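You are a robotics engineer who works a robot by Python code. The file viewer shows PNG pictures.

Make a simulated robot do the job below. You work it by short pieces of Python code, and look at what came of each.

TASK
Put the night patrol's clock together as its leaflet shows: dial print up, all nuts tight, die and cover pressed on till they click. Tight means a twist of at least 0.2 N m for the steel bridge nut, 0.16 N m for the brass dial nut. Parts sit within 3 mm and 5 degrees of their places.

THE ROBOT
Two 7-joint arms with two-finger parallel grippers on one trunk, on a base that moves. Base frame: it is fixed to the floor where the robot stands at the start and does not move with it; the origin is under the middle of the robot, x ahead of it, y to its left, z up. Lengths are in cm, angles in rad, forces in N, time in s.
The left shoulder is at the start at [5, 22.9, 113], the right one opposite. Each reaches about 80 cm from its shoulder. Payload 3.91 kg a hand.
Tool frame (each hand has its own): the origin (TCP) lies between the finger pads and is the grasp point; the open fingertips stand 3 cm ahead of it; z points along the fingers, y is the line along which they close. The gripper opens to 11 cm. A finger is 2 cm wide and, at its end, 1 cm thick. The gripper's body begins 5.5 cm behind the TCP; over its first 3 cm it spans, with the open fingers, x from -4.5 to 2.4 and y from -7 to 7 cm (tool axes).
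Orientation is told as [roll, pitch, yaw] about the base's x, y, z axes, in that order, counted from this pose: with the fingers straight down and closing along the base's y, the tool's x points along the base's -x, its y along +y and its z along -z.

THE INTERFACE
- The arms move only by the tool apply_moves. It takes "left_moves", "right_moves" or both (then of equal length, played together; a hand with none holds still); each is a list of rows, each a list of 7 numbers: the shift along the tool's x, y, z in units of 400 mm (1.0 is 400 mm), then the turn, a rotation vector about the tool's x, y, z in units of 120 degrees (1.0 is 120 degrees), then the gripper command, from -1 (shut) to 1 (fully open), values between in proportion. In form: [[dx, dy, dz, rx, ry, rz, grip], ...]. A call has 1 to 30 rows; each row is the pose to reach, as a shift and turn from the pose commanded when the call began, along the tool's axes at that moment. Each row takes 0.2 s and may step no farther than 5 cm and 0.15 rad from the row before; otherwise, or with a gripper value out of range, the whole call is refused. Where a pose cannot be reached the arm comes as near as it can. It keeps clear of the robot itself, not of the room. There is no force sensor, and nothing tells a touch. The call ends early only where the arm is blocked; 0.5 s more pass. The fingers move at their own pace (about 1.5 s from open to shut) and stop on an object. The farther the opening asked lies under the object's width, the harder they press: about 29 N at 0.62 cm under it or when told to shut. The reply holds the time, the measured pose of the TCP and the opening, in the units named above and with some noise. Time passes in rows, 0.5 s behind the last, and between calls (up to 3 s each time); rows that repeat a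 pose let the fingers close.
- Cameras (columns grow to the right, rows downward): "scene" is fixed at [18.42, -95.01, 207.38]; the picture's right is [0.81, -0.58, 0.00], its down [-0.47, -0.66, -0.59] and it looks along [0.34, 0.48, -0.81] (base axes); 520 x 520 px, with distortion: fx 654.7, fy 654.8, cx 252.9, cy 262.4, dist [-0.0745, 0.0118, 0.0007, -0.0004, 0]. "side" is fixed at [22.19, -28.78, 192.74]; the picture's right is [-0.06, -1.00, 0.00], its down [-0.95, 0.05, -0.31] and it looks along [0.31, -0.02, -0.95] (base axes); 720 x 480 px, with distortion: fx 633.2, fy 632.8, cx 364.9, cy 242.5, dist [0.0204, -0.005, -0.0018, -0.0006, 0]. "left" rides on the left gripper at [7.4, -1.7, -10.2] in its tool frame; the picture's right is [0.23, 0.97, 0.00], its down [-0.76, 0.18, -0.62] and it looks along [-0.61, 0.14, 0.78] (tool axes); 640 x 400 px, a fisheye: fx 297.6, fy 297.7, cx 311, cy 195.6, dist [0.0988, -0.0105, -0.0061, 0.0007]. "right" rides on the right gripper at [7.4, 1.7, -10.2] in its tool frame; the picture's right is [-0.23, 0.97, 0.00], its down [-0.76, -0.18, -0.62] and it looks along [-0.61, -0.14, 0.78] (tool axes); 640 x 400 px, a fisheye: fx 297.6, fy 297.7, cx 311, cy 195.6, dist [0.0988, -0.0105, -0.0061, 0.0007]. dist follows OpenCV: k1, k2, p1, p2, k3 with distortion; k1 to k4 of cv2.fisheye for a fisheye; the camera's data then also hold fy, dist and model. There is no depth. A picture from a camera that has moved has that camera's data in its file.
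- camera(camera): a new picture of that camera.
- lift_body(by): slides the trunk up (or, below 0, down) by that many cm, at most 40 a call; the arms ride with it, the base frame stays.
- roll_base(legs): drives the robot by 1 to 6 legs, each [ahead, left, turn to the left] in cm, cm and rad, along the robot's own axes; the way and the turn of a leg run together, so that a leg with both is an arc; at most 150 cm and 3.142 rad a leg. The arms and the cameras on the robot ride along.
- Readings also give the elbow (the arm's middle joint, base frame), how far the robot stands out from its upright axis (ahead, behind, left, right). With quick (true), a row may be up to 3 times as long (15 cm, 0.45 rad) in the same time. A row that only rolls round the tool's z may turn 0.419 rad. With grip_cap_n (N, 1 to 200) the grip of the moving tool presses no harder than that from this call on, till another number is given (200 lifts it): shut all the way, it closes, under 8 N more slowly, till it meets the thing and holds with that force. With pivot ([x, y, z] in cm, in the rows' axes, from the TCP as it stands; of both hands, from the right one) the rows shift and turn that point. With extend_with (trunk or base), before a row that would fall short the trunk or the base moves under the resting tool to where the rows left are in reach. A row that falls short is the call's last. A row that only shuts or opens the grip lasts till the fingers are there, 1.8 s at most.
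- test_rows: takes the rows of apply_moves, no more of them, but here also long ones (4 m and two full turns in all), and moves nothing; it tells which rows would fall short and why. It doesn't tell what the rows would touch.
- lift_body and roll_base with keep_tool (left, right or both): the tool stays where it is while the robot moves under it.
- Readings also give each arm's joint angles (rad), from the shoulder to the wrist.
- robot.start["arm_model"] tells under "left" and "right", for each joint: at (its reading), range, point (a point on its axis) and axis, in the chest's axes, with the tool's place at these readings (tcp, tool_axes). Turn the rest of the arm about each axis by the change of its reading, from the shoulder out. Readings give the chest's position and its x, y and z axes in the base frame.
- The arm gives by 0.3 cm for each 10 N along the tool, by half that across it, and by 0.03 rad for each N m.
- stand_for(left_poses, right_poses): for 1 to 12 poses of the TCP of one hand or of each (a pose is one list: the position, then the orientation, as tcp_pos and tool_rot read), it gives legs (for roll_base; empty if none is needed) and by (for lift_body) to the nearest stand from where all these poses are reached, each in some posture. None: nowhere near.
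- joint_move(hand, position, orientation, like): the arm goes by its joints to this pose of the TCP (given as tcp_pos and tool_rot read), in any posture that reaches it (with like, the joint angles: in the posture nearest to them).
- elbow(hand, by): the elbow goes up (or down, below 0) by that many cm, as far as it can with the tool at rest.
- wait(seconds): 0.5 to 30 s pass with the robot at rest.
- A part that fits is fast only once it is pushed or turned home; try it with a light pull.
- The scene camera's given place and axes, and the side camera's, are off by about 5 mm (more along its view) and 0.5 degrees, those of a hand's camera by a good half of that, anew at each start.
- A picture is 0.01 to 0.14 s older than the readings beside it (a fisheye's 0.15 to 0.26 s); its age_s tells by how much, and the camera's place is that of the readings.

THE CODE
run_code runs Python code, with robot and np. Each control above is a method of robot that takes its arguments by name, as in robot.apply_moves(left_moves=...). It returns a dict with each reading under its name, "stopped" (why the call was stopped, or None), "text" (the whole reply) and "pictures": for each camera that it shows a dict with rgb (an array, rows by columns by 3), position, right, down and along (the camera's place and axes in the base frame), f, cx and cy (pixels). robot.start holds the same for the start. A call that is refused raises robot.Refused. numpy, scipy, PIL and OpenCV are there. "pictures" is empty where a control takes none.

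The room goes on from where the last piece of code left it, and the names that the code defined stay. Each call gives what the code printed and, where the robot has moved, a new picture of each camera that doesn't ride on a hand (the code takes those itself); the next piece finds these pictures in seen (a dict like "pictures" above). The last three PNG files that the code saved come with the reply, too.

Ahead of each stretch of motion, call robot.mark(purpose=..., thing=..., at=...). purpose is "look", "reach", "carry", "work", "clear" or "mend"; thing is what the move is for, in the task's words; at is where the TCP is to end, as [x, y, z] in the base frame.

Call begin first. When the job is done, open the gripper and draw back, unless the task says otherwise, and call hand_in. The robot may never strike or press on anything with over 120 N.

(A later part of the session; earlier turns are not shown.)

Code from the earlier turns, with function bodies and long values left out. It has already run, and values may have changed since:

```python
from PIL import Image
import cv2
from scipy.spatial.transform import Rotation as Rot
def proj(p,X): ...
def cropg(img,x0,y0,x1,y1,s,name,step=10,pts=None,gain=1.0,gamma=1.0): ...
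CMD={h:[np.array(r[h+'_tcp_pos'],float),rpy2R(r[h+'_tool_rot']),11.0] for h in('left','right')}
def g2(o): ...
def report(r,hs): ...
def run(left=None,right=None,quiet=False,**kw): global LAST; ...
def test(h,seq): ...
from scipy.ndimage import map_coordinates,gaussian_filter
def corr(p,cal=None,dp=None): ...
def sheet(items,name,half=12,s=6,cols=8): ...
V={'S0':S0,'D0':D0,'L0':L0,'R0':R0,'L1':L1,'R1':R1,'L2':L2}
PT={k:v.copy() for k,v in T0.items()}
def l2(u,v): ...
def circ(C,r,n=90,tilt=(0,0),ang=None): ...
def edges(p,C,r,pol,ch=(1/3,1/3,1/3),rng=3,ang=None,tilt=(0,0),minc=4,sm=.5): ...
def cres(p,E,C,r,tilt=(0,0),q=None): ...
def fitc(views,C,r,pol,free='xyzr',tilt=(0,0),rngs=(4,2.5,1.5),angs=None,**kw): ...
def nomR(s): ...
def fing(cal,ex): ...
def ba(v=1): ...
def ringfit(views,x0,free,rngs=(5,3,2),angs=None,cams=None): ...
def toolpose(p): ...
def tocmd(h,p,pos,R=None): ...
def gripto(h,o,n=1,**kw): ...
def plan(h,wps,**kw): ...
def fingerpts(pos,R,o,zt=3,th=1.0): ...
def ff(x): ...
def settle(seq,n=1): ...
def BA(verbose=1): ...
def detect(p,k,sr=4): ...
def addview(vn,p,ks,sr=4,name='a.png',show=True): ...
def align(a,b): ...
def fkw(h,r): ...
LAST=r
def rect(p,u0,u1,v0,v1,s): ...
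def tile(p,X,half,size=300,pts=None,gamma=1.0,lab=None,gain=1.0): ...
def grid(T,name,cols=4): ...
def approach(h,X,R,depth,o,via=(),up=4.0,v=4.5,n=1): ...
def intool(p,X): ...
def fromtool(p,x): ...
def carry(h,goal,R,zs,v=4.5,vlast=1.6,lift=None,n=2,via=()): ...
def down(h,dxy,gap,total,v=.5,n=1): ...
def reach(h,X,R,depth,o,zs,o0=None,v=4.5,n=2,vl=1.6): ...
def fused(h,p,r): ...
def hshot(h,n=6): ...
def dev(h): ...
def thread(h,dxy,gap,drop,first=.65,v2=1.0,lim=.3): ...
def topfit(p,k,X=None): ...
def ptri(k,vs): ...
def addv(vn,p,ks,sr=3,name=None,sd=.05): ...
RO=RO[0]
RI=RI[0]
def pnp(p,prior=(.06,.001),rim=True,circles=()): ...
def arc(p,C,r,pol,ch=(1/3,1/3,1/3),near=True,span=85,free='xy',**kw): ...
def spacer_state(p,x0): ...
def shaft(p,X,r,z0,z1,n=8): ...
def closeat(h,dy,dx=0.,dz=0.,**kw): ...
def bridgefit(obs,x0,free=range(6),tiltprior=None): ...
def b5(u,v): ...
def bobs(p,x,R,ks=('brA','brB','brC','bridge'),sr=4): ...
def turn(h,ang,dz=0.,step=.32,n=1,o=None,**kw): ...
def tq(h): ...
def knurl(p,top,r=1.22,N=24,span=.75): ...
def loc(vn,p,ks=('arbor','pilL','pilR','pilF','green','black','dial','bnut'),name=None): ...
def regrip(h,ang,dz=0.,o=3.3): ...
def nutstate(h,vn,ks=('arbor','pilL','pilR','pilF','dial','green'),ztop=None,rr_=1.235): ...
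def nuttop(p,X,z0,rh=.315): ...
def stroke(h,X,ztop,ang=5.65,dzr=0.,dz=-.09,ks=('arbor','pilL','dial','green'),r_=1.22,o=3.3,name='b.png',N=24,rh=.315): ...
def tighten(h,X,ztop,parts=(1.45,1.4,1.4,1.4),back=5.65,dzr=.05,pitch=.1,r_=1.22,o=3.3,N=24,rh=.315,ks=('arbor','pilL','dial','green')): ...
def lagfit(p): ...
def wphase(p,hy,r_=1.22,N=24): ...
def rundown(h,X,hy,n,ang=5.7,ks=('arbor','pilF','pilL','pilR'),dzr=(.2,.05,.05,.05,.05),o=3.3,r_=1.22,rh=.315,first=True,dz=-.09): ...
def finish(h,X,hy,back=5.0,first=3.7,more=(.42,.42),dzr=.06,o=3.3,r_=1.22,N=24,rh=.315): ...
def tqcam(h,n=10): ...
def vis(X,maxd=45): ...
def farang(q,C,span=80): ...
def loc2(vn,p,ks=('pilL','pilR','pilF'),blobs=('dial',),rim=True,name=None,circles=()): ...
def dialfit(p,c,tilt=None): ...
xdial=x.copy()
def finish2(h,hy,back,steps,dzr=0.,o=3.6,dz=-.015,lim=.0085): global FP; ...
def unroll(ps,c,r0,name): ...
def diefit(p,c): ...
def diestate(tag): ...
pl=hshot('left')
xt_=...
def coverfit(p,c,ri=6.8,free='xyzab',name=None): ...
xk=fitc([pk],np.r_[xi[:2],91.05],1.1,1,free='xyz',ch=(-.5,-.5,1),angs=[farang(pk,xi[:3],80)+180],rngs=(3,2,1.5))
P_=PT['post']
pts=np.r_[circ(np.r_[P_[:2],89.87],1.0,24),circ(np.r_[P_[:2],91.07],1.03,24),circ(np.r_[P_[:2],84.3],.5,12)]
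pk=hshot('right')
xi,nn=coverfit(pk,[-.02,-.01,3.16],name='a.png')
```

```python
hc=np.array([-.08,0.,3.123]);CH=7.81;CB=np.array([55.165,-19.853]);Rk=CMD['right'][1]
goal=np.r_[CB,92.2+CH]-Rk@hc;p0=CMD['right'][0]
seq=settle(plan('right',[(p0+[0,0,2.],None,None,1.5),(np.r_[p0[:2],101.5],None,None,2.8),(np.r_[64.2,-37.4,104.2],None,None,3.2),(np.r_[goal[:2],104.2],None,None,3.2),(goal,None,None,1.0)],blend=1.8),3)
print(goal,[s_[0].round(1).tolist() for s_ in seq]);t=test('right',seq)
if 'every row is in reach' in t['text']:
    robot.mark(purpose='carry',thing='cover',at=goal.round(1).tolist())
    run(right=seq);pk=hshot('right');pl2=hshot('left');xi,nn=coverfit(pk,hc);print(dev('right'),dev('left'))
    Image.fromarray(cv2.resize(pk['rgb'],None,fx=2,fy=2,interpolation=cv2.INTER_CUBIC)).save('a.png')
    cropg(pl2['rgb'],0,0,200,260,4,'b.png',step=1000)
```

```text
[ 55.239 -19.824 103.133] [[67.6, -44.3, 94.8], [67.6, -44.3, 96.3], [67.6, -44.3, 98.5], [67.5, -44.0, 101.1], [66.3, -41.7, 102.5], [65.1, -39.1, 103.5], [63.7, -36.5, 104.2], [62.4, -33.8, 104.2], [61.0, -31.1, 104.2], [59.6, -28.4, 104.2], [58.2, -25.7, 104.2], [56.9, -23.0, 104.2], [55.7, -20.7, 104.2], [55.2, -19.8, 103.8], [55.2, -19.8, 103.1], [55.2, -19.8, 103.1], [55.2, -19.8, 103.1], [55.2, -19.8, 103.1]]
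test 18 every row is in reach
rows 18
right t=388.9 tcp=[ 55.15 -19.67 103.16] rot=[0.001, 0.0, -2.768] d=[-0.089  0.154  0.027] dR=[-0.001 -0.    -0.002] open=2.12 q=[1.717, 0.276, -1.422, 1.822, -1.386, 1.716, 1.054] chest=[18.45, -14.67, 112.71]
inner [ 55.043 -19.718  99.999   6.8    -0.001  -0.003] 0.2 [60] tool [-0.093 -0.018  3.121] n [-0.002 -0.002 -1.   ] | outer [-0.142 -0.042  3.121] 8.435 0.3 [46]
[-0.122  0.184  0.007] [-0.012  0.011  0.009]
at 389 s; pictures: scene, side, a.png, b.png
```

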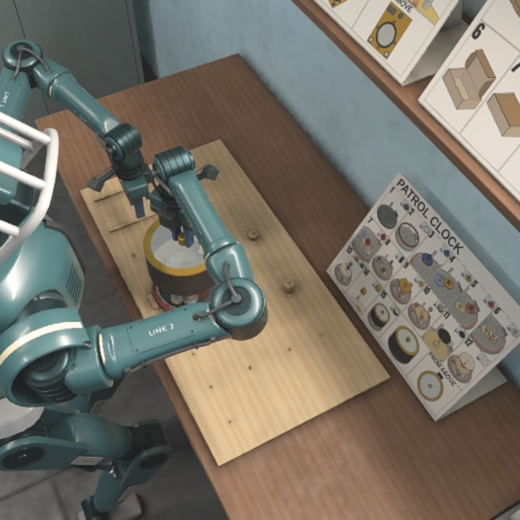

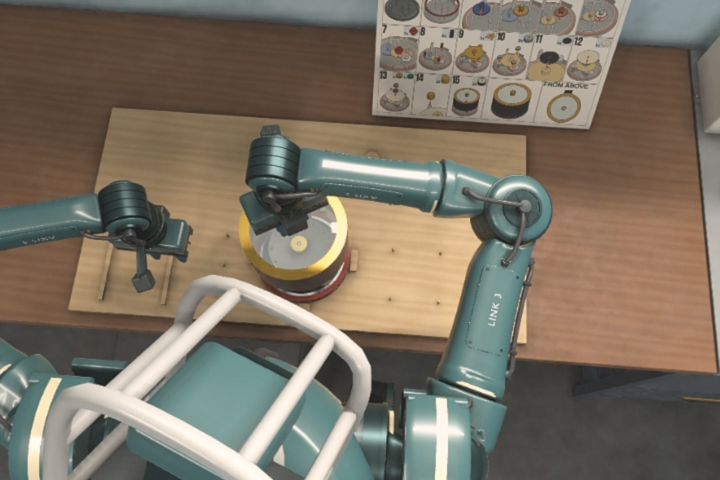

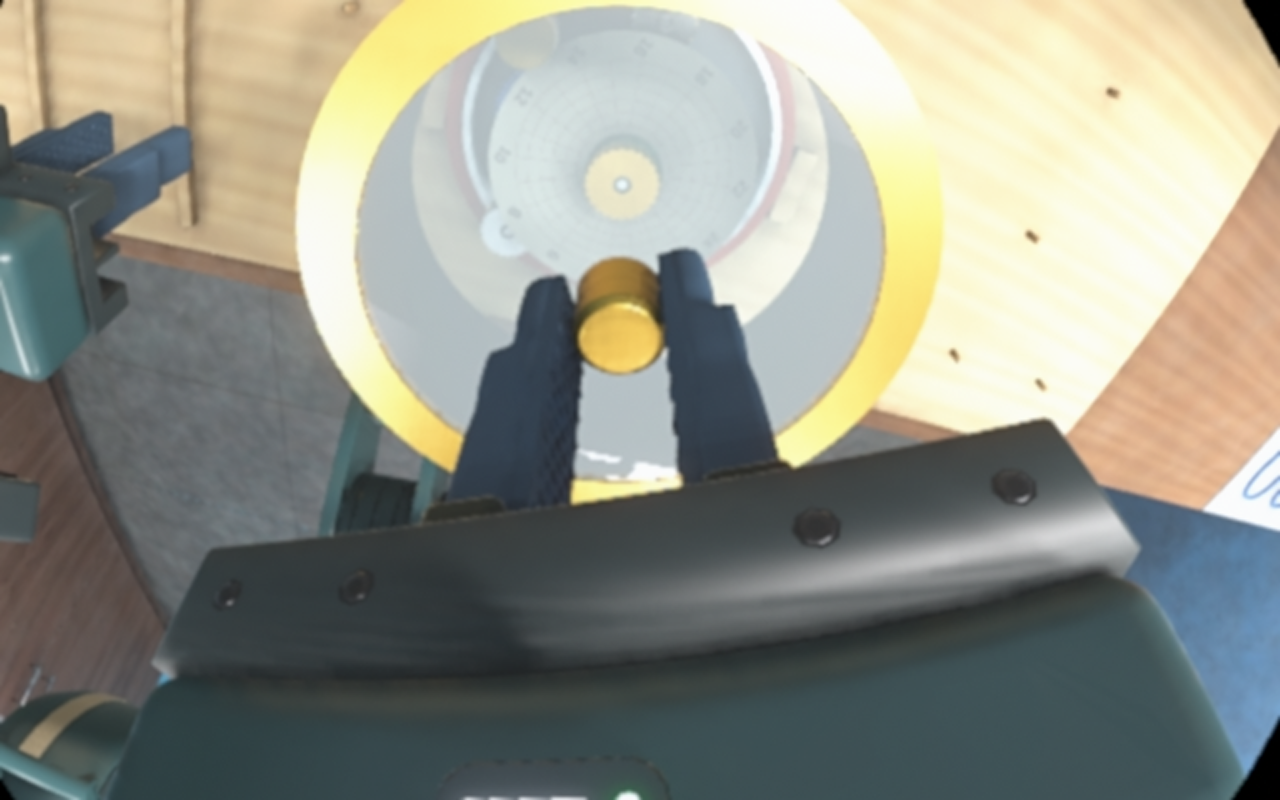

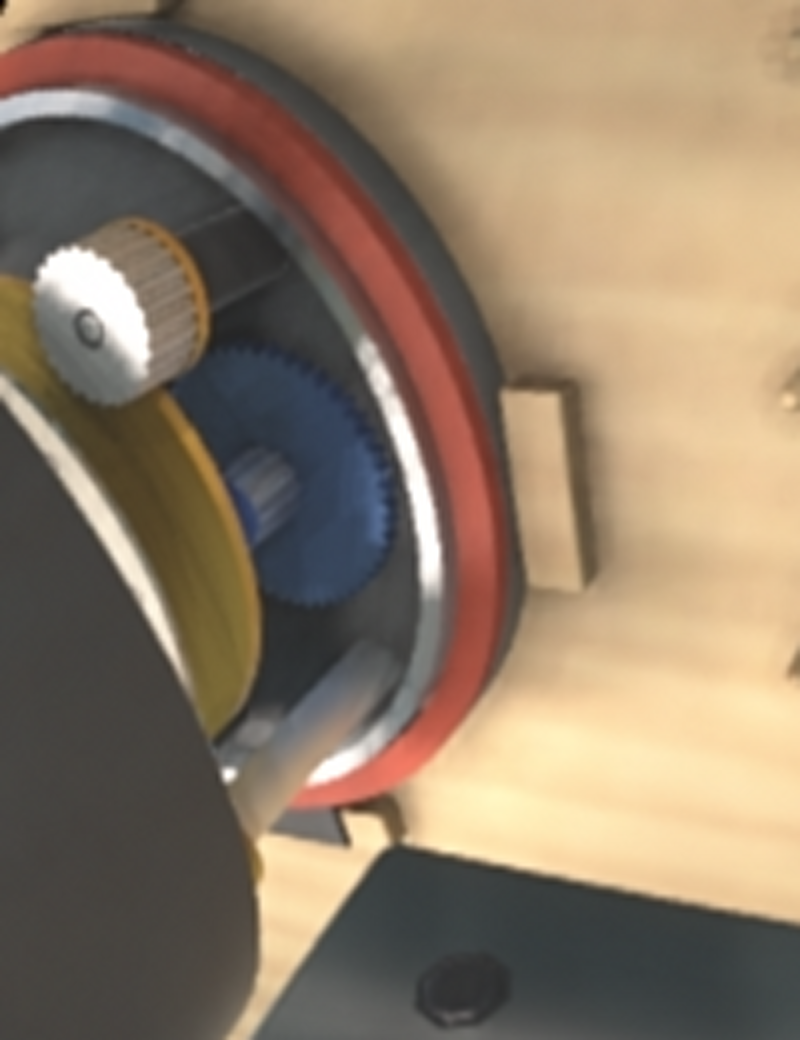

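```python
def enh(p):
    q=dict(p);a=p['rgb'].astype(np.float32);q['rgb']=np.clip((a-165)*3,0,255).astype(np.uint8);return q
pk=hshot('right',10);pe=enh(pk)
loc2('R47',pe,ks=('arbor','pilL'),blobs=());pk['dp']=pe['dp']
xi,nn=coverfit(pk,hc)
Cb=xi[:3]-nn*CH
xb=fitc([pe],Cb,7.65,-1,free='xyr',tilt=xi[4:],ch=(.6,.4,0),rngs=(5,3,2,1.5),minc=5,angs=[farang(pk,Cb,125)]);print('inner bottom',xb[:3])
xd2=fitc([pe],xdial[:3],5.39,0,free='xy',ch=(1/3,1/3,1/3),rngs=(3,2,1.5),minc=4);print('dial',xd2[:3])
loc2('L54',pl2,ks=('pilL',),blobs=())
xl=fitc([pl2],Cb,8.3,0,free='xy',ch=(.6,.4,0),rngs=(4,2,1.5),minc=6,angs=[np.arange(20,150,3)]);print('left view',xl[:3])
xl2=fitc([pl2],Cb,8.3,0,free='xyz',ch=(.6,.4,0),rngs=(4,2,1.5),minc=6,angs=[np.arange(20,150,3)]);print('left view',xl2[:3])
cropg(pe['rgb'],170,0,450,200,4,'a.png',step=1000,pts=proj(corr(pe),np.r_[circ(xb[0][:3],xb[0][3],60),circ(RI[:3],RI[3],60),circ(RO[:3],RO[3],60),circ(PT['arbor'],.21,6)]))
cropg(pl2['rgb'],0,60,130,260,4,'b.png',step=1000,pts=proj(corr(pl2),circ(xl[0][:3],8.3,120)))
print('ring centre',xi[:3],'bottom centre',Cb,'want',CB)
```

```text
pnp dp [ 0.064 -0.059 -0.003] [-0.515 -0.566  0.139] rms 0.0 [] [(46, np.float64(0.2)), (41, np.float64(0.1))]
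arbor [-0.05 -0.44] 0.03 0.175
pilL [-0.22 -0.46] 0.06 0.144
pnp dp [ 0.048 -0.063  0.007] [-0.464 -0.587  0.142] rms 0.14 [] [(44, np.float64(0.2)), (41, np.float64(0.1))]
inner [ 55.098 -19.79   99.985   6.8    -0.003  -0.002] 0.22 [60] tool [-0.094 -0.016  3.139] n [ 0.001 -0.003 -1.   ] | outer [-0.146 -0.044  3.139] 8.444 0.27 [45]
inner bottom (array([ 55.052, -19.787,  92.175,   7.69 ,  -0.003,  -0.002]), np.float64(0.1), [43])
dial (array([ 55.175, -19.895,  89.776,   5.39 ,   0.   ,   0.   ]), np.float64(0.11), [62])
pnp dp [ 0.006 -0.023  0.009] [-0.184  0.079 -0.007] rms 0.0 [] [(39, np.float64(0.18)), (41, np.float64(0.19))]
pilL [-0.37  0.33] 0.06 0.189
pnp dp [ 0.006 -0.031 -0.011] [-0.183 -0.051 -0.025] rms 0.23 [] [(39, np.float64(0.11)), (41, np.float64(0.21))]
left view (array([ 55.248, -19.958,  92.175,   8.3  ,   0.   ,   0.   ]), np.float64(0.36), [27])
left view (array([ 54.835, -19.39 ,  92.641,   8.3  ,   0.   ,   0.   ]), np.float64(0.11), [27])
ring centre [ 55.098 -19.79   99.985] bottom centre [ 55.11  -19.815  92.175] want [ 55.165 -19.853]
at 389 s; pictures: a.png, b.png
```

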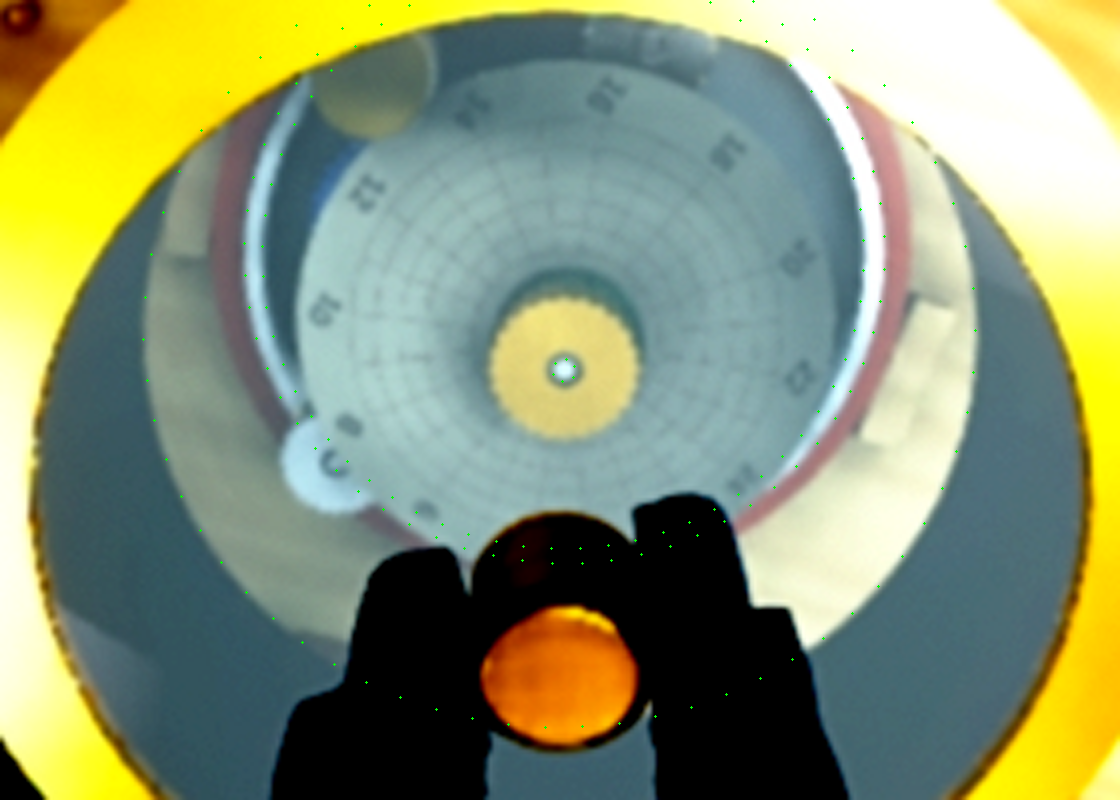

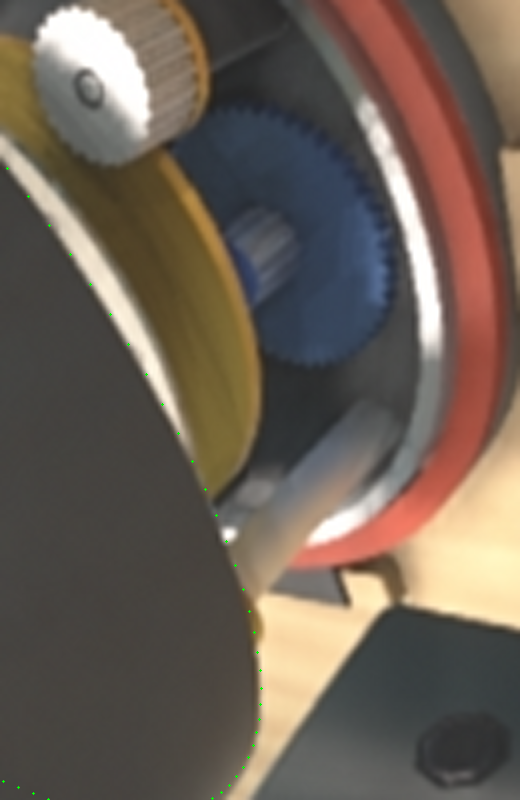

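```python
d0=dev('right');P0,Rc,_=CMD['right'];dxy=np.array([.08,-.065,0])
robot.mark(purpose='carry',thing='cover',at=[55.3,-19.9,95.4])
run(right=[(P0+dxy-[0,0,z],Rc,0.) for z in(.3,.9,1.7,2.6,3.4,4.0,4.25)]);d1=dev('right');print(d0,d1)
if d1[2]-d0[2]<.25:
    run(right=[(P0+dxy-[0,0,z],Rc,0.) for z in(4.8,5.6,6.2,6.55,6.55,6.55)]);print(dev('right'))
pk=hshot('right',10);pe=enh(pk);pl2=hshot('left')
Image.fromarray(cv2.resize(pe['rgb'][:260,130:490],None,fx=3.5,fy=3.5,interpolation=cv2.INTER_CUBIC)).save('a.png')
cropg(pl2['rgb'],0,0,200,260,4,'b.png',step=1000)
```

```text
rows 7
right t=390.7 tcp=[ 55.07 -19.75  98.94] rot=[0.001, 0.002, -2.768] d=[-0.249  0.139  0.057] dR=[-0.    -0.002 -0.002] open=2.12 q=[1.648, 0.288, -1.484, 1.855, -1.471, 1.655, 1.059] chest=[18.45, -14.67, 112.71]
[-0.122  0.184  0.007] [-0.16   0.129  0.027]
rows 6
right t=392.0 tcp=[ 55.28 -19.96  96.56] rot=[0.001, -0.001, -2.765] d=[-0.039 -0.071 -0.023] dR=[-0.001  0.001  0.001] open=2.12 q=[1.609, 0.293, -1.518, 1.864, -1.518, 1.621, 1.058] chest=[18.44, -14.67, 112.71]
[-0.067  0.029 -0.012]
at 392 s; pictures: scene, side, a.png, b.png
```

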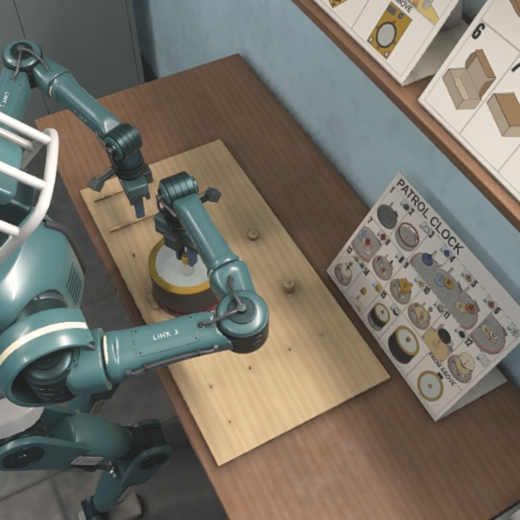

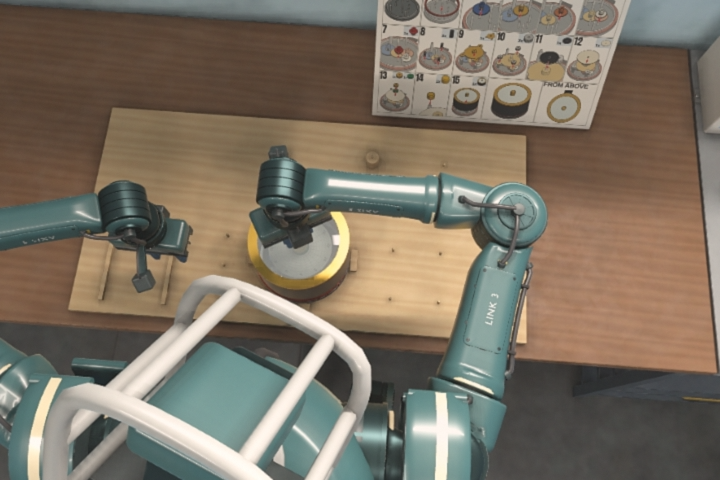

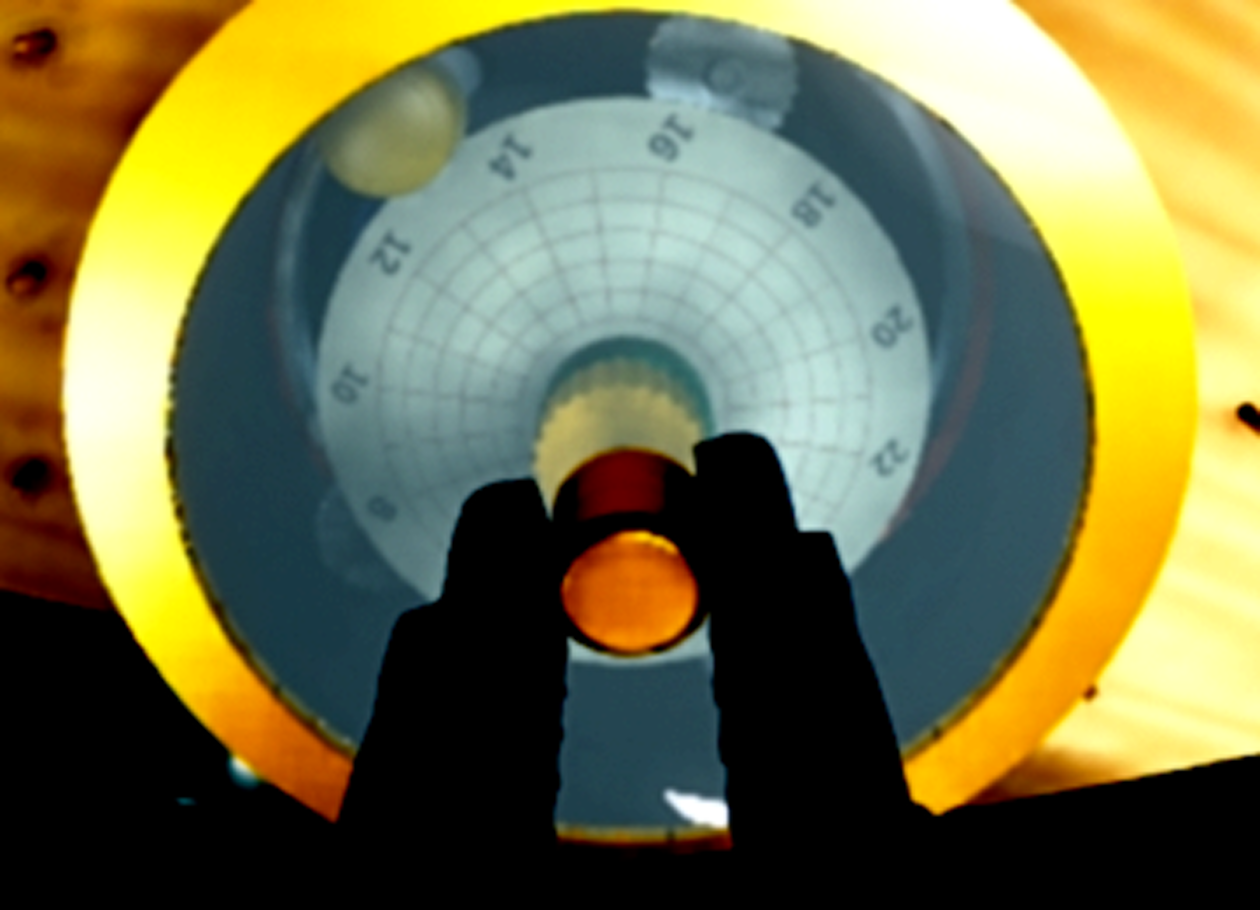

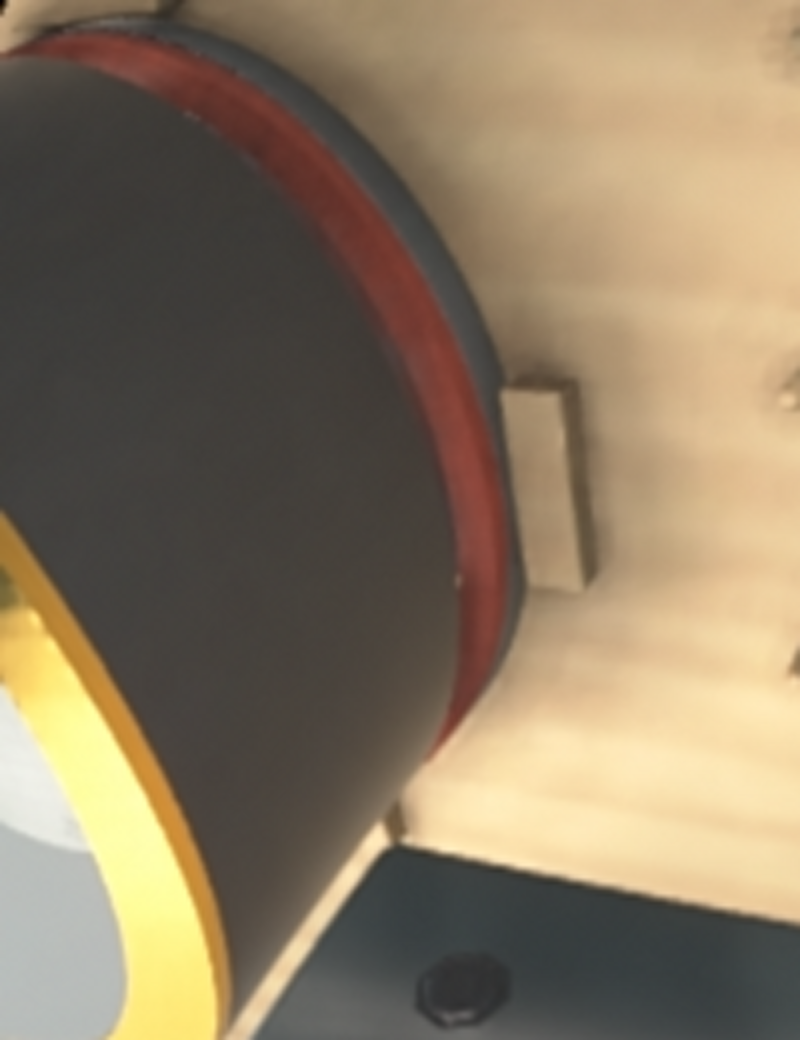

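```python
pk.pop('dp',None);pe.pop('dp',None)
xd2=fitc([pe],xdial[:3],5.39,-1,free='xyz',rngs=(3,2,1.5),minc=6,angs=[farang(pk,xdial[:3],120)+180]);print('dial',xd2[:3])
xd3=fitc([pe],xdial[:3],5.39,-1,free='xy',rngs=(3,2,1.5),minc=6,angs=[farang(pk,xdial[:3],120)+180]);print('dial',xd3[:3])
xi,nn=coverfit(pk,hc);Cb=xi[:3]-nn*CH;print('ring',xi[:3],'bottom',Cb)
print('offset by dial',np.array([55.165,-19.91])-xd3[0][:2])
pl2['dp']=V['L54']['dp'].copy()
ag=[np.arange(75,190,3)]
xg=fitc([pl2],np.r_[CB,84.03],8.3,-1,free='xy',ch=(1,-1,0),rngs=(2,1.5),minc=4,angs=ag);xg0=fitc([V['L54']],np.r_[CB,84.03],8.3,-1,free='xy',ch=(1,-1,0),rngs=(2,1.5),minc=4,angs=ag);print('gasket foot',xg[:3],xg0[:3])
for fr in('xy','xyz'):
    xl=fitc([pl2],Cb,8.3,1,free=fr,ch=(1,-.5,0),rngs=(3,2,1.5),minc=3,angs=[np.arange(20,185,3)]);print('left view',xl[:3])
xr=fitc([pl2],xi[:3],8.42,0,free='xy',ch=(.5,.5,0),rngs=(3,2,1.5),minc=6,angs=[np.arange(30,120,3)]);print('ring from left',xr[:3])
cropg(pl2['rgb'],0,0,200,260,4,'b.png',step=1000,pts=proj(corr(pl2),np.r_[circ(np.r_[CB,Cb[2]],8.3,120),circ(np.r_[CB,xi[2]],8.42,120)]))
```

```text
dial (array([ 55.105, -19.79 ,  89.775,   5.39 ,   0.   ,   0.   ]), np.float64(0.11), [57])
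dial (array([ 55.105, -19.789,  89.776,   5.39 ,   0.   ,   0.   ]), np.float64(0.11), [57])
inner [ 55.185 -19.894  93.46    6.8    -0.      0.001] 0.18 [66] tool [-0.092 -0.012  3.122] n [ 0.002 -0.    -1.   ] | outer [-0.113 -0.022  3.122] 8.42 0.21 [45]
ring [ 55.185 -19.894  93.46 ] bottom [ 55.178 -19.898  85.65 ]
offset by dial [ 0.06  -0.121]
gasket foot (array([ 55.184, -19.906,  84.03 ,   8.3  ,   0.   ,   0.   ]), np.float64(0.19), [37]) (array([ 55.205, -19.911,  84.03 ,   8.3  ,   0.   ,   0.   ]), np.float64(0.12), [37])
left view (array([ 55.319, -19.905,  85.65 ,   8.3  ,   0.   ,   0.   ]), np.float64(0.39), [34])
left view (array([ 55.321, -19.958,  85.609,   8.3  ,   0.   ,   0.   ]), np.float64(0.39), [35])
ring from left (array([ 55.316, -20.138,  93.46 ,   8.42 ,   0.   ,   0.   ]), np.float64(0.09), [26])
at 392 s; pictures: b.png
```

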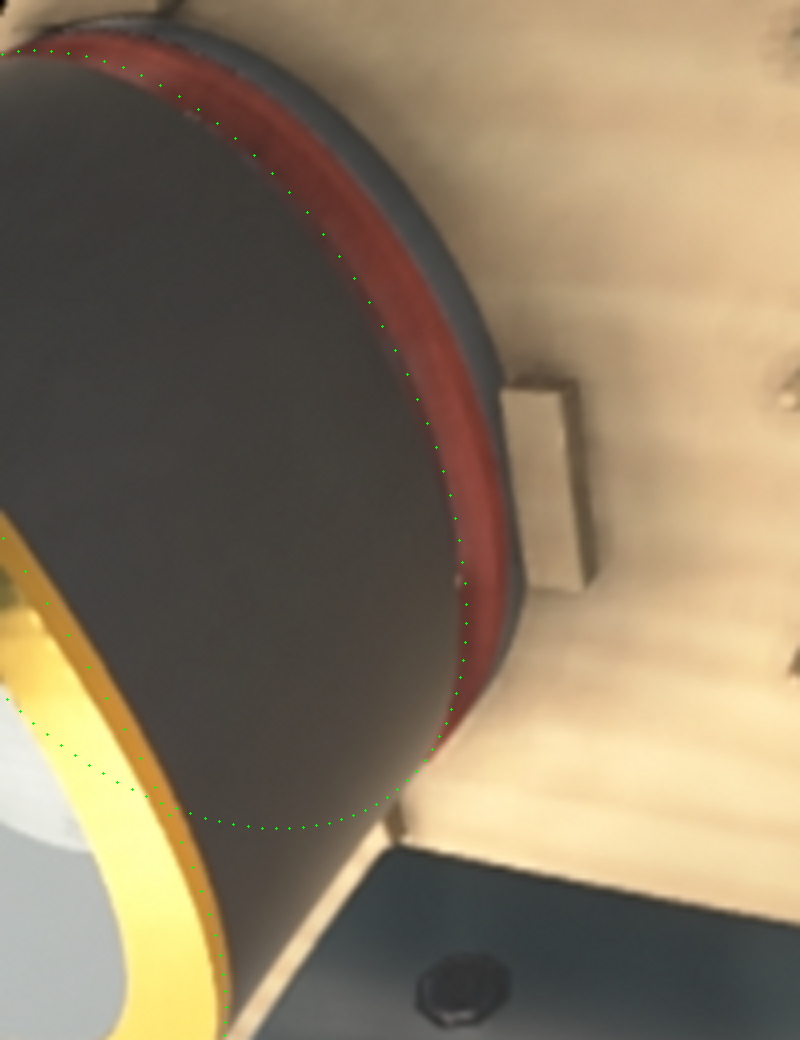

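```python
def covstate(tag,name=None):
    pk=hshot('right',8);pe=enh(pk);pl2=hshot('left')
    xd3=fitc([pe],xdial[:3],5.39,-1,free='xyz',rngs=(4,2,1.5),minc=6,angs=[farang(pk,xdial[:3],120)+180])
    xi,nn=coverfit(pk,hc);off=np.array([55.165,-19.91,89.78])-xd3[0][:3]
    print(tag,'ring',xi[:3]+off,'bottom',xi[:3]+off-nn*CH,'off',off,xd3[1:3],'dev',dev('right'),'cmd',CMD['right'][0],'open',LAST['right_opening'])
    pl2['dp']=V['L54']['dp'].copy();V[tag]=pl2;V[tag+'r']=pk
    if name: cropg(pl2['rgb'],0,0,200,260,4,name,step=1000)
    return pk,pl2
d0=dev('right');P0,Rc,_=CMD['right'];dxy=np.array([-.1,.13,0])
robot.mark(purpose='work',thing='cover',at=[55.2,-19.8,95.3])
run(right=[(P0+dxy-[0,0,z],Rc,0.) for z in(.1,.35,.62,.85,.85,.85)]);print(d0)
_=covstate('C1','b.png')
```

```text
rows 6
right t=393.3 tcp=[ 55.2  -19.82  95.9 ] rot=[0.001, 0.001, -2.765] d=[-0.019 -0.061  0.167] dR=[-0.001 -0.001  0.001] open=2.12 q=[1.597, 0.291, -1.529, 1.869, -1.534, 1.609, 1.065] chest=[18.44, -14.67, 112.71]
[-0.067  0.029 -0.012]
inner [ 55.063 -19.778  92.748   6.8     0.      0.001] 0.11 [66] tool [-0.094 -0.011  3.121] n [ 0.002  0.001 -1.   ] | outer [-0.102 -0.017  3.121] 8.417 0.22 [45]
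C1 ring [ 55.1   -19.892  92.705] bottom [ 55.088 -19.891  84.895] off [ 0.036 -0.114 -0.043] (np.float64(0.1), [55]) dev [-0.071  0.032  0.125] cmd [ 55.219 -19.759  95.733] open 2.12
at 393 s; pictures: scene, side, b.png
```

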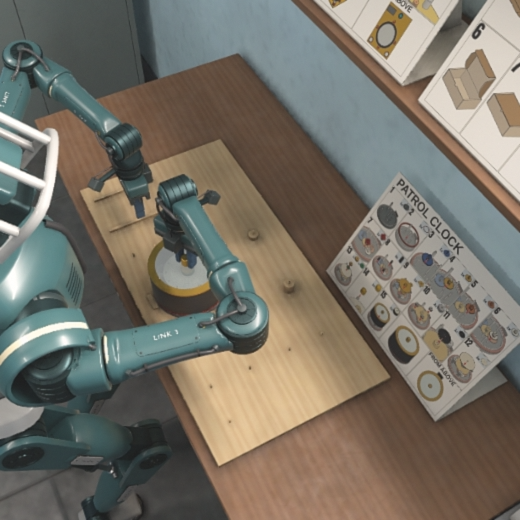

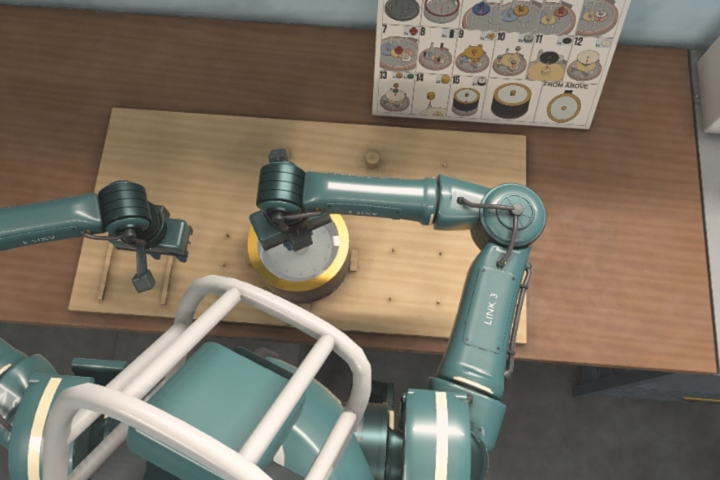

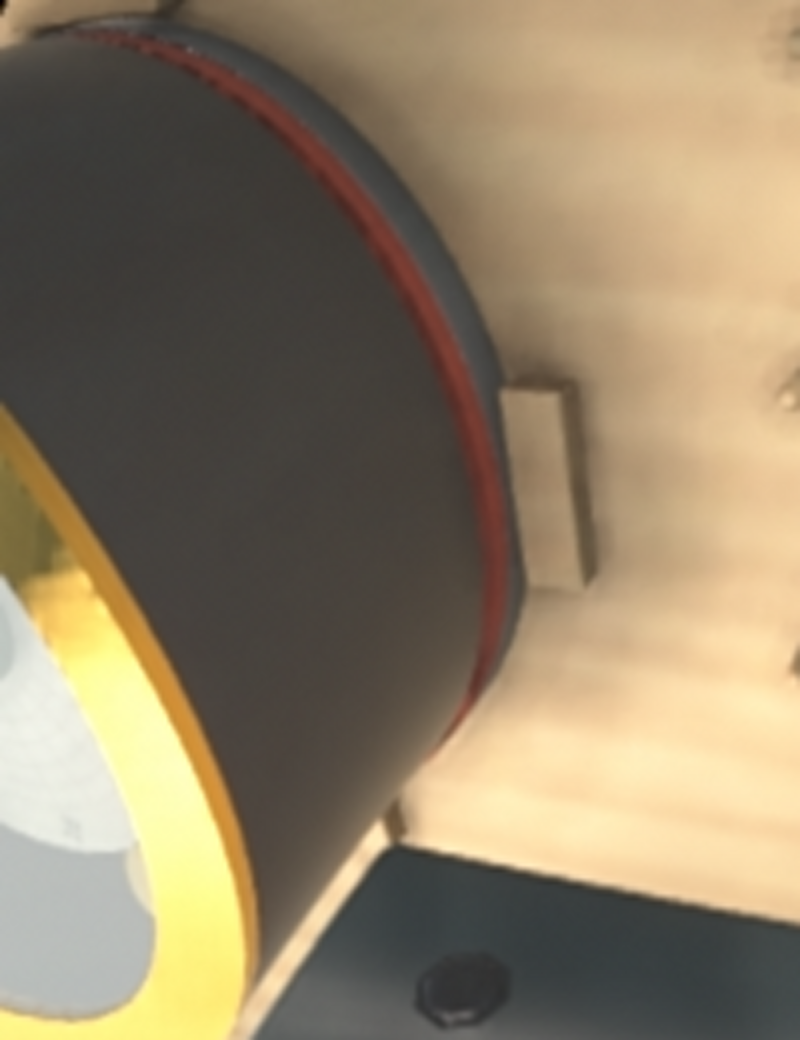

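```python
P0,Rc,_=CMD['right'];dxy=np.array([.05,.02,0])
run(right=[(P0+dxy-[0,0,z],Rc,0.) for z in(.25,.55,.85,1.05,1.05,1.05)])
_=covstate('C2','b.png')
```

```text
rows 6
right t=394.6 tcp=[ 55.2  -19.84  95.67] rot=[0.002, 0.001, -2.765] d=[-0.069 -0.101  0.987] dR=[-0.001 -0.002  0.001] open=2.12 q=[1.593, 0.29, -1.531, 1.864, -1.538, 1.609, 1.059] chest=[18.41, -14.67, 112.75]
inner [ 55.131 -19.783  92.41    6.8    -0.001   0.002] 0.19 [67] tool [-0.091 -0.009  3.119] n [ 0.003  0.001 -1.   ] | outer [-0.102 -0.015  3.119] 8.416 0.19 [47]
C2 ring [ 55.148 -19.88   92.575] bottom [ 55.129 -19.891  84.765] off [ 0.017 -0.098  0.165] (np.float64(0.1), [55]) dev [-0.041 -0.013  1.04 ] cmd [ 55.269 -19.739  94.683] open 2.12
at 395 s; pictures: scene, side, b.png
```

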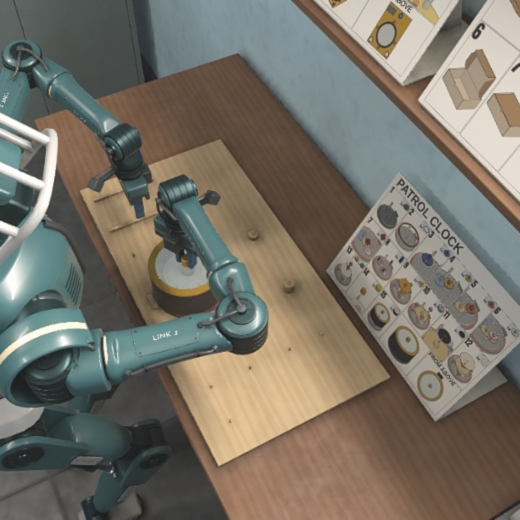

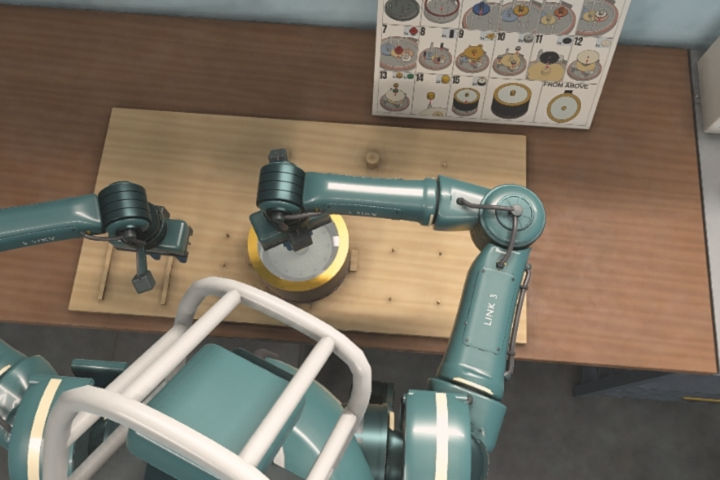

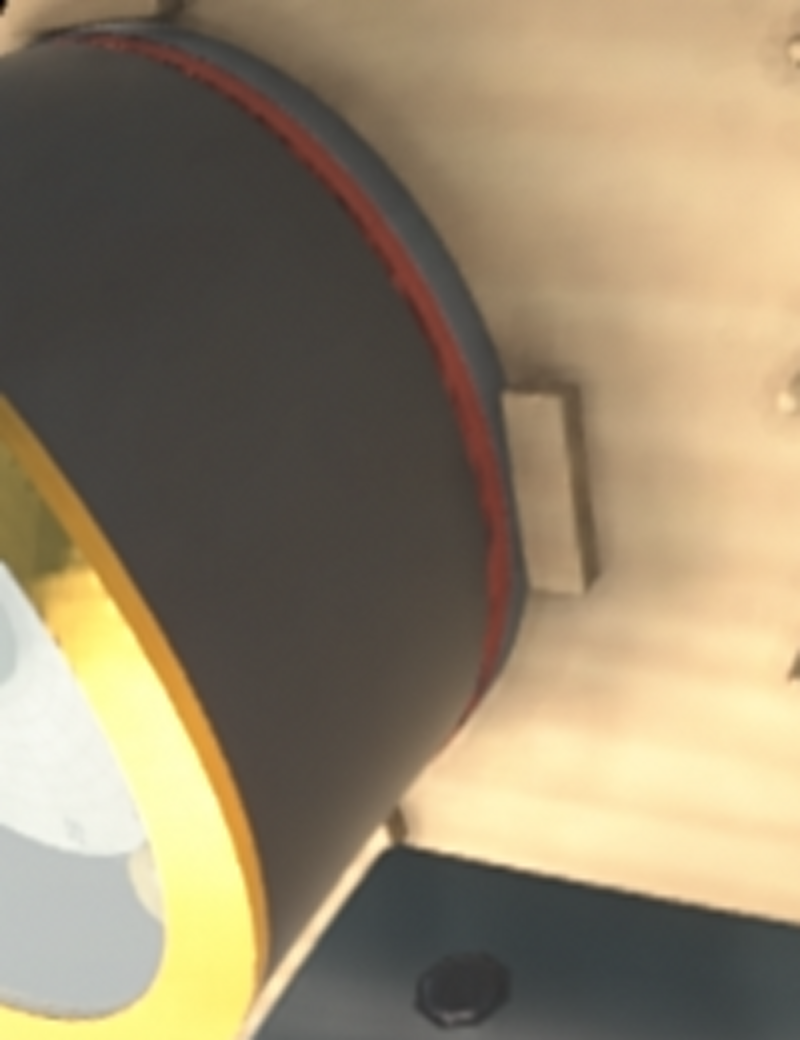

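```python
def band(q,zs=np.arange(83.2,86.2,.02),r=8.3,angs=np.arange(60,165,1.)):
    c=corr(q);A=np.radians(angs);X=np.stack([CB[0]+r*np.cos(A)[None]+0*zs[:,None],CB[1]+r*np.sin(A)[None]+0*zs[:,None],zs[:,None]+0*A[None]],-1).reshape(-1,3)
    uv=proj(c,X);return np.stack([map_coordinates(q['rgb'][...,k].astype(float),[uv[:,1],uv[:,0]],order=3) for k in range(3)],-1).reshape(len(zs),len(A),3)[::-1]
def showbands(qs,name):
    ims=[]
    for q in qs:
        b=np.clip(band(q)*1.5,0,255).astype(np.uint8);b=cv2.resize(b,None,fx=4,fy=4,interpolation=cv2.INTER_LINEAR)
        for z in np.arange(83.5,86.2,.5): y=int((86.2-z)/.02*4);cv2.line(b,(0,y),(14,y),(0,255,0),1);cv2.putText(b,str(z),(16,y+4),0,.4,(0,255,0),1)
        ims.append(b)
    Image.fromarray(np.hstack(ims)).save(name)
showbands([V['L54'],V['C1'],V['C2']],'a.png')
zs=np.arange(83.2,86.2,.02)[::-1]
for k in('L54','C1','C2'):
    b=band(V[k]);red=b[...,0]-b[...,1]
    o=[]
    for a0,a1 in((0,25),(25,50),(50,75),(75,105)):
        pr_=red[:,a0:a1].mean(1);m=zs[pr_>.5*(pr_[(zs>83.9)&(zs<85)].max()+3)];m=m[m>83.7];o.append((m.min().round(2),m.max().round(2)))
    print(k,[(float(a),float(b)) for a,b in o])
```

```text
L54 [(84.14, 86.08), (84.2, 85.66), (84.2, 85.66), (84.24, 86.18)]
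C1 [(84.04, 85.0), (84.12, 84.9), (84.14, 84.86), (84.12, 84.82)]
C2 [(83.96, 84.8), (84.08, 84.78), (84.14, 84.78), (84.16, 84.84)]
at 395 s; pictures: a.png
```

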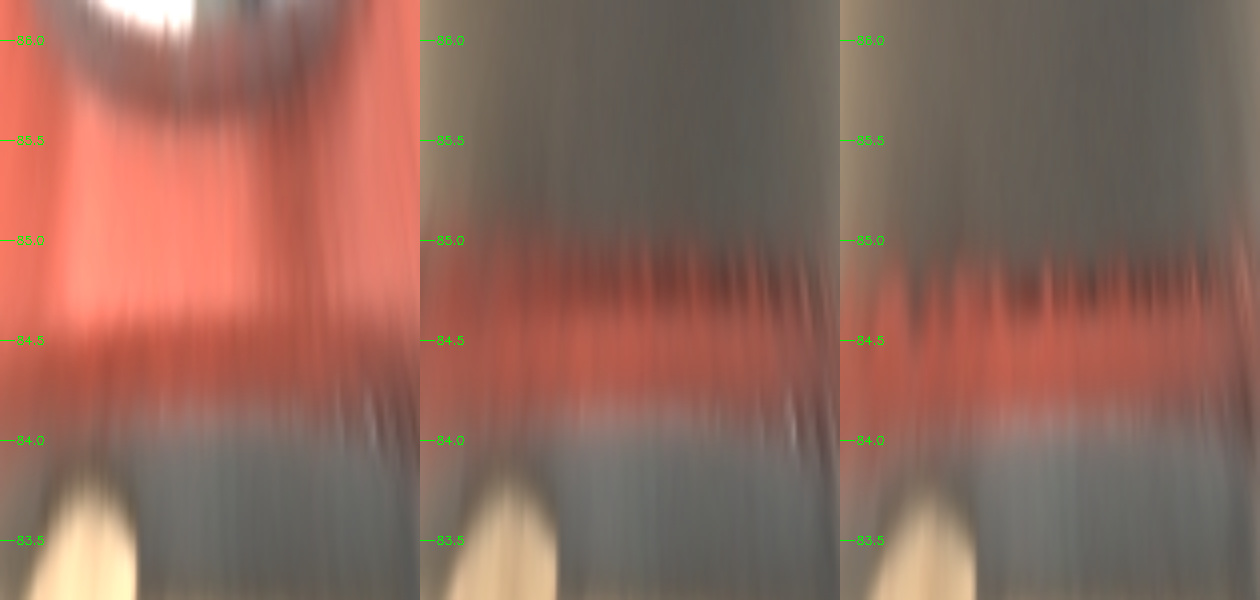

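```python
P0,Rc,_=CMD['right'];dxy=np.array([.0,.0,0])
run(right=[(P0+dxy-[0,0,z],Rc,0.) for z in(.2,.4,.5,.5,.5)])
_=covstate('C3','b.png');showbands([V['C1'],V['C2'],V['C3']],'a.png')
```

```text
rows 5
right t=395.7 tcp=[ 55.19 -19.84  95.66] rot=[0.002, 0.007, -2.762] d=[-0.079 -0.101  1.477] dR=[ 0.001 -0.007  0.004] open=2.12 q=[1.592, 0.291, -1.531, 1.866, -1.543, 1.606, 1.058] chest=[18.37, -14.77, 112.73]
inner [ 55.15  -19.807  92.285   6.8    -0.001   0.003] 0.2 [65] tool [-0.098 -0.01   3.111] n [ 0.009  0.002 -1.   ] | outer [-0.101 -0.008  3.111] 8.412 0.15 [46]
C3 ring [ 55.149 -19.878  92.584] bottom [ 55.129 -19.885  84.774] off [-0.001 -0.07   0.3  ] (np.float64(0.09), [55]) dev [-0.032 -0.067  1.518] cmd [ 55.269 -19.739  94.183] open 2.12
at 396 s; pictures: scene, side, b.png, a.png
```

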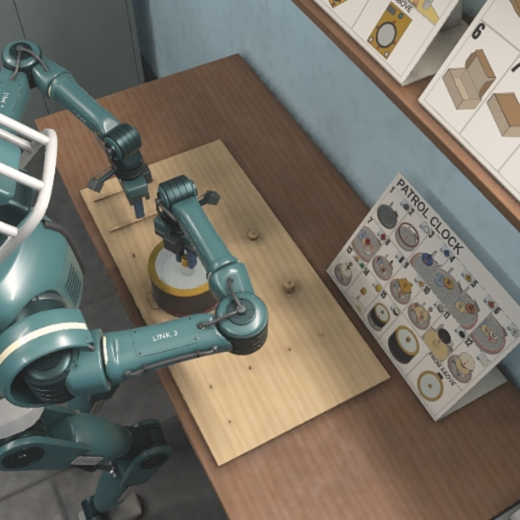

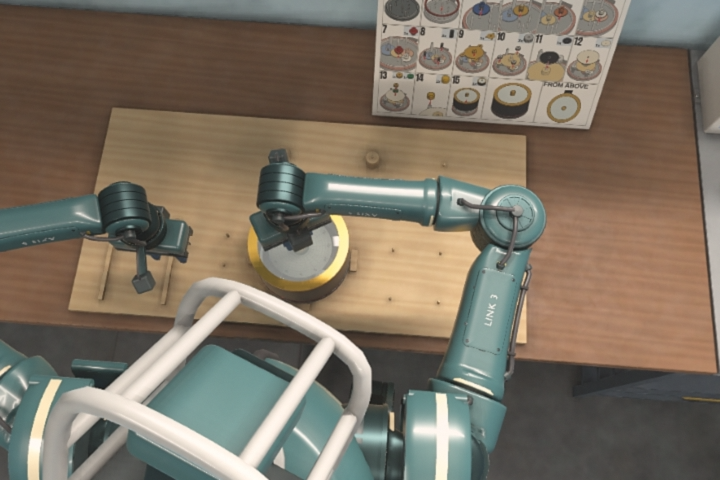

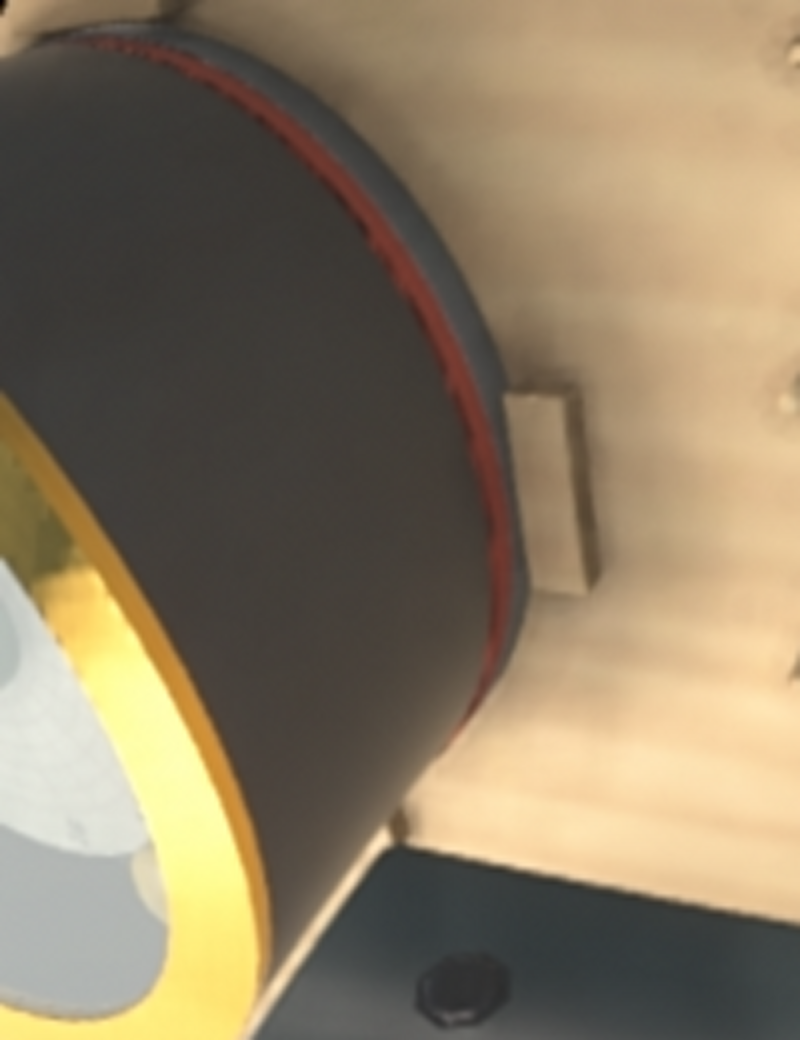

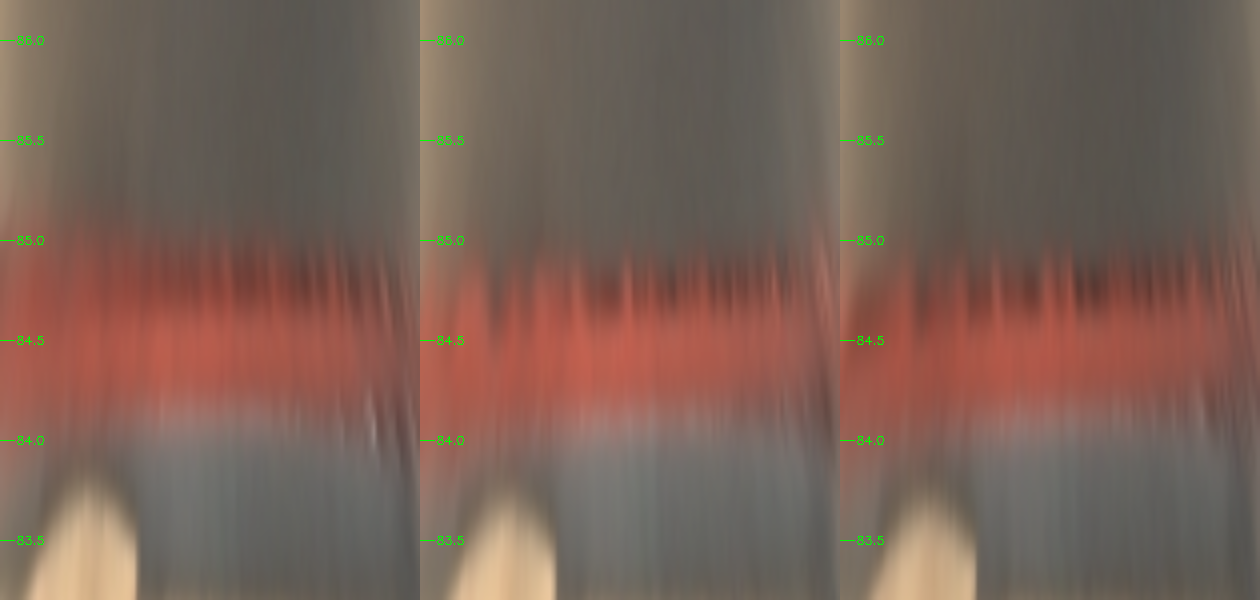

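```python
P0,Rc,_=CMD['right'];P1=np.r_[P0[0]-.03,P0[1]-.03,95.69+.28]
run(right=[(P0+(P1-P0)*f,Rc,0.) for f in(.25,.55,.8,.93,1,1,1)])
_=covstate('C4','b.png');showbands([V['C1'],V['C3'],V['C4']],'a.png')
```

```text
rows 7
right t=397.2 tcp=[ 55.2  -19.84  95.66] rot=[0.0, 0.006, -2.762] d=[-0.039 -0.071 -0.31 ] dR=[ 0.002 -0.006  0.004] open=2.12 q=[1.595, 0.291, -1.531, 1.873, -1.539, 1.607, 1.063] chest=[18.48, -14.77, 112.68]
inner [ 55.079 -19.802  92.626   6.8    -0.001   0.002] 0.15 [63] tool [-0.096 -0.011  3.106] n [ 0.007  0.001 -1.   ] | outer [-0.102 -0.016  3.106] 8.415 0.2 [45]
C4 ring [ 55.15  -19.877  92.581] bottom [ 55.134 -19.882  84.771] off [ 0.071 -0.075 -0.046] (np.float64(0.1), [54]) dev [-0.112 -0.021 -0.306] cmd [ 55.239 -19.769  95.97 ] open 2.12
at 397 s; pictures: scene, side, b.png, a.png
```

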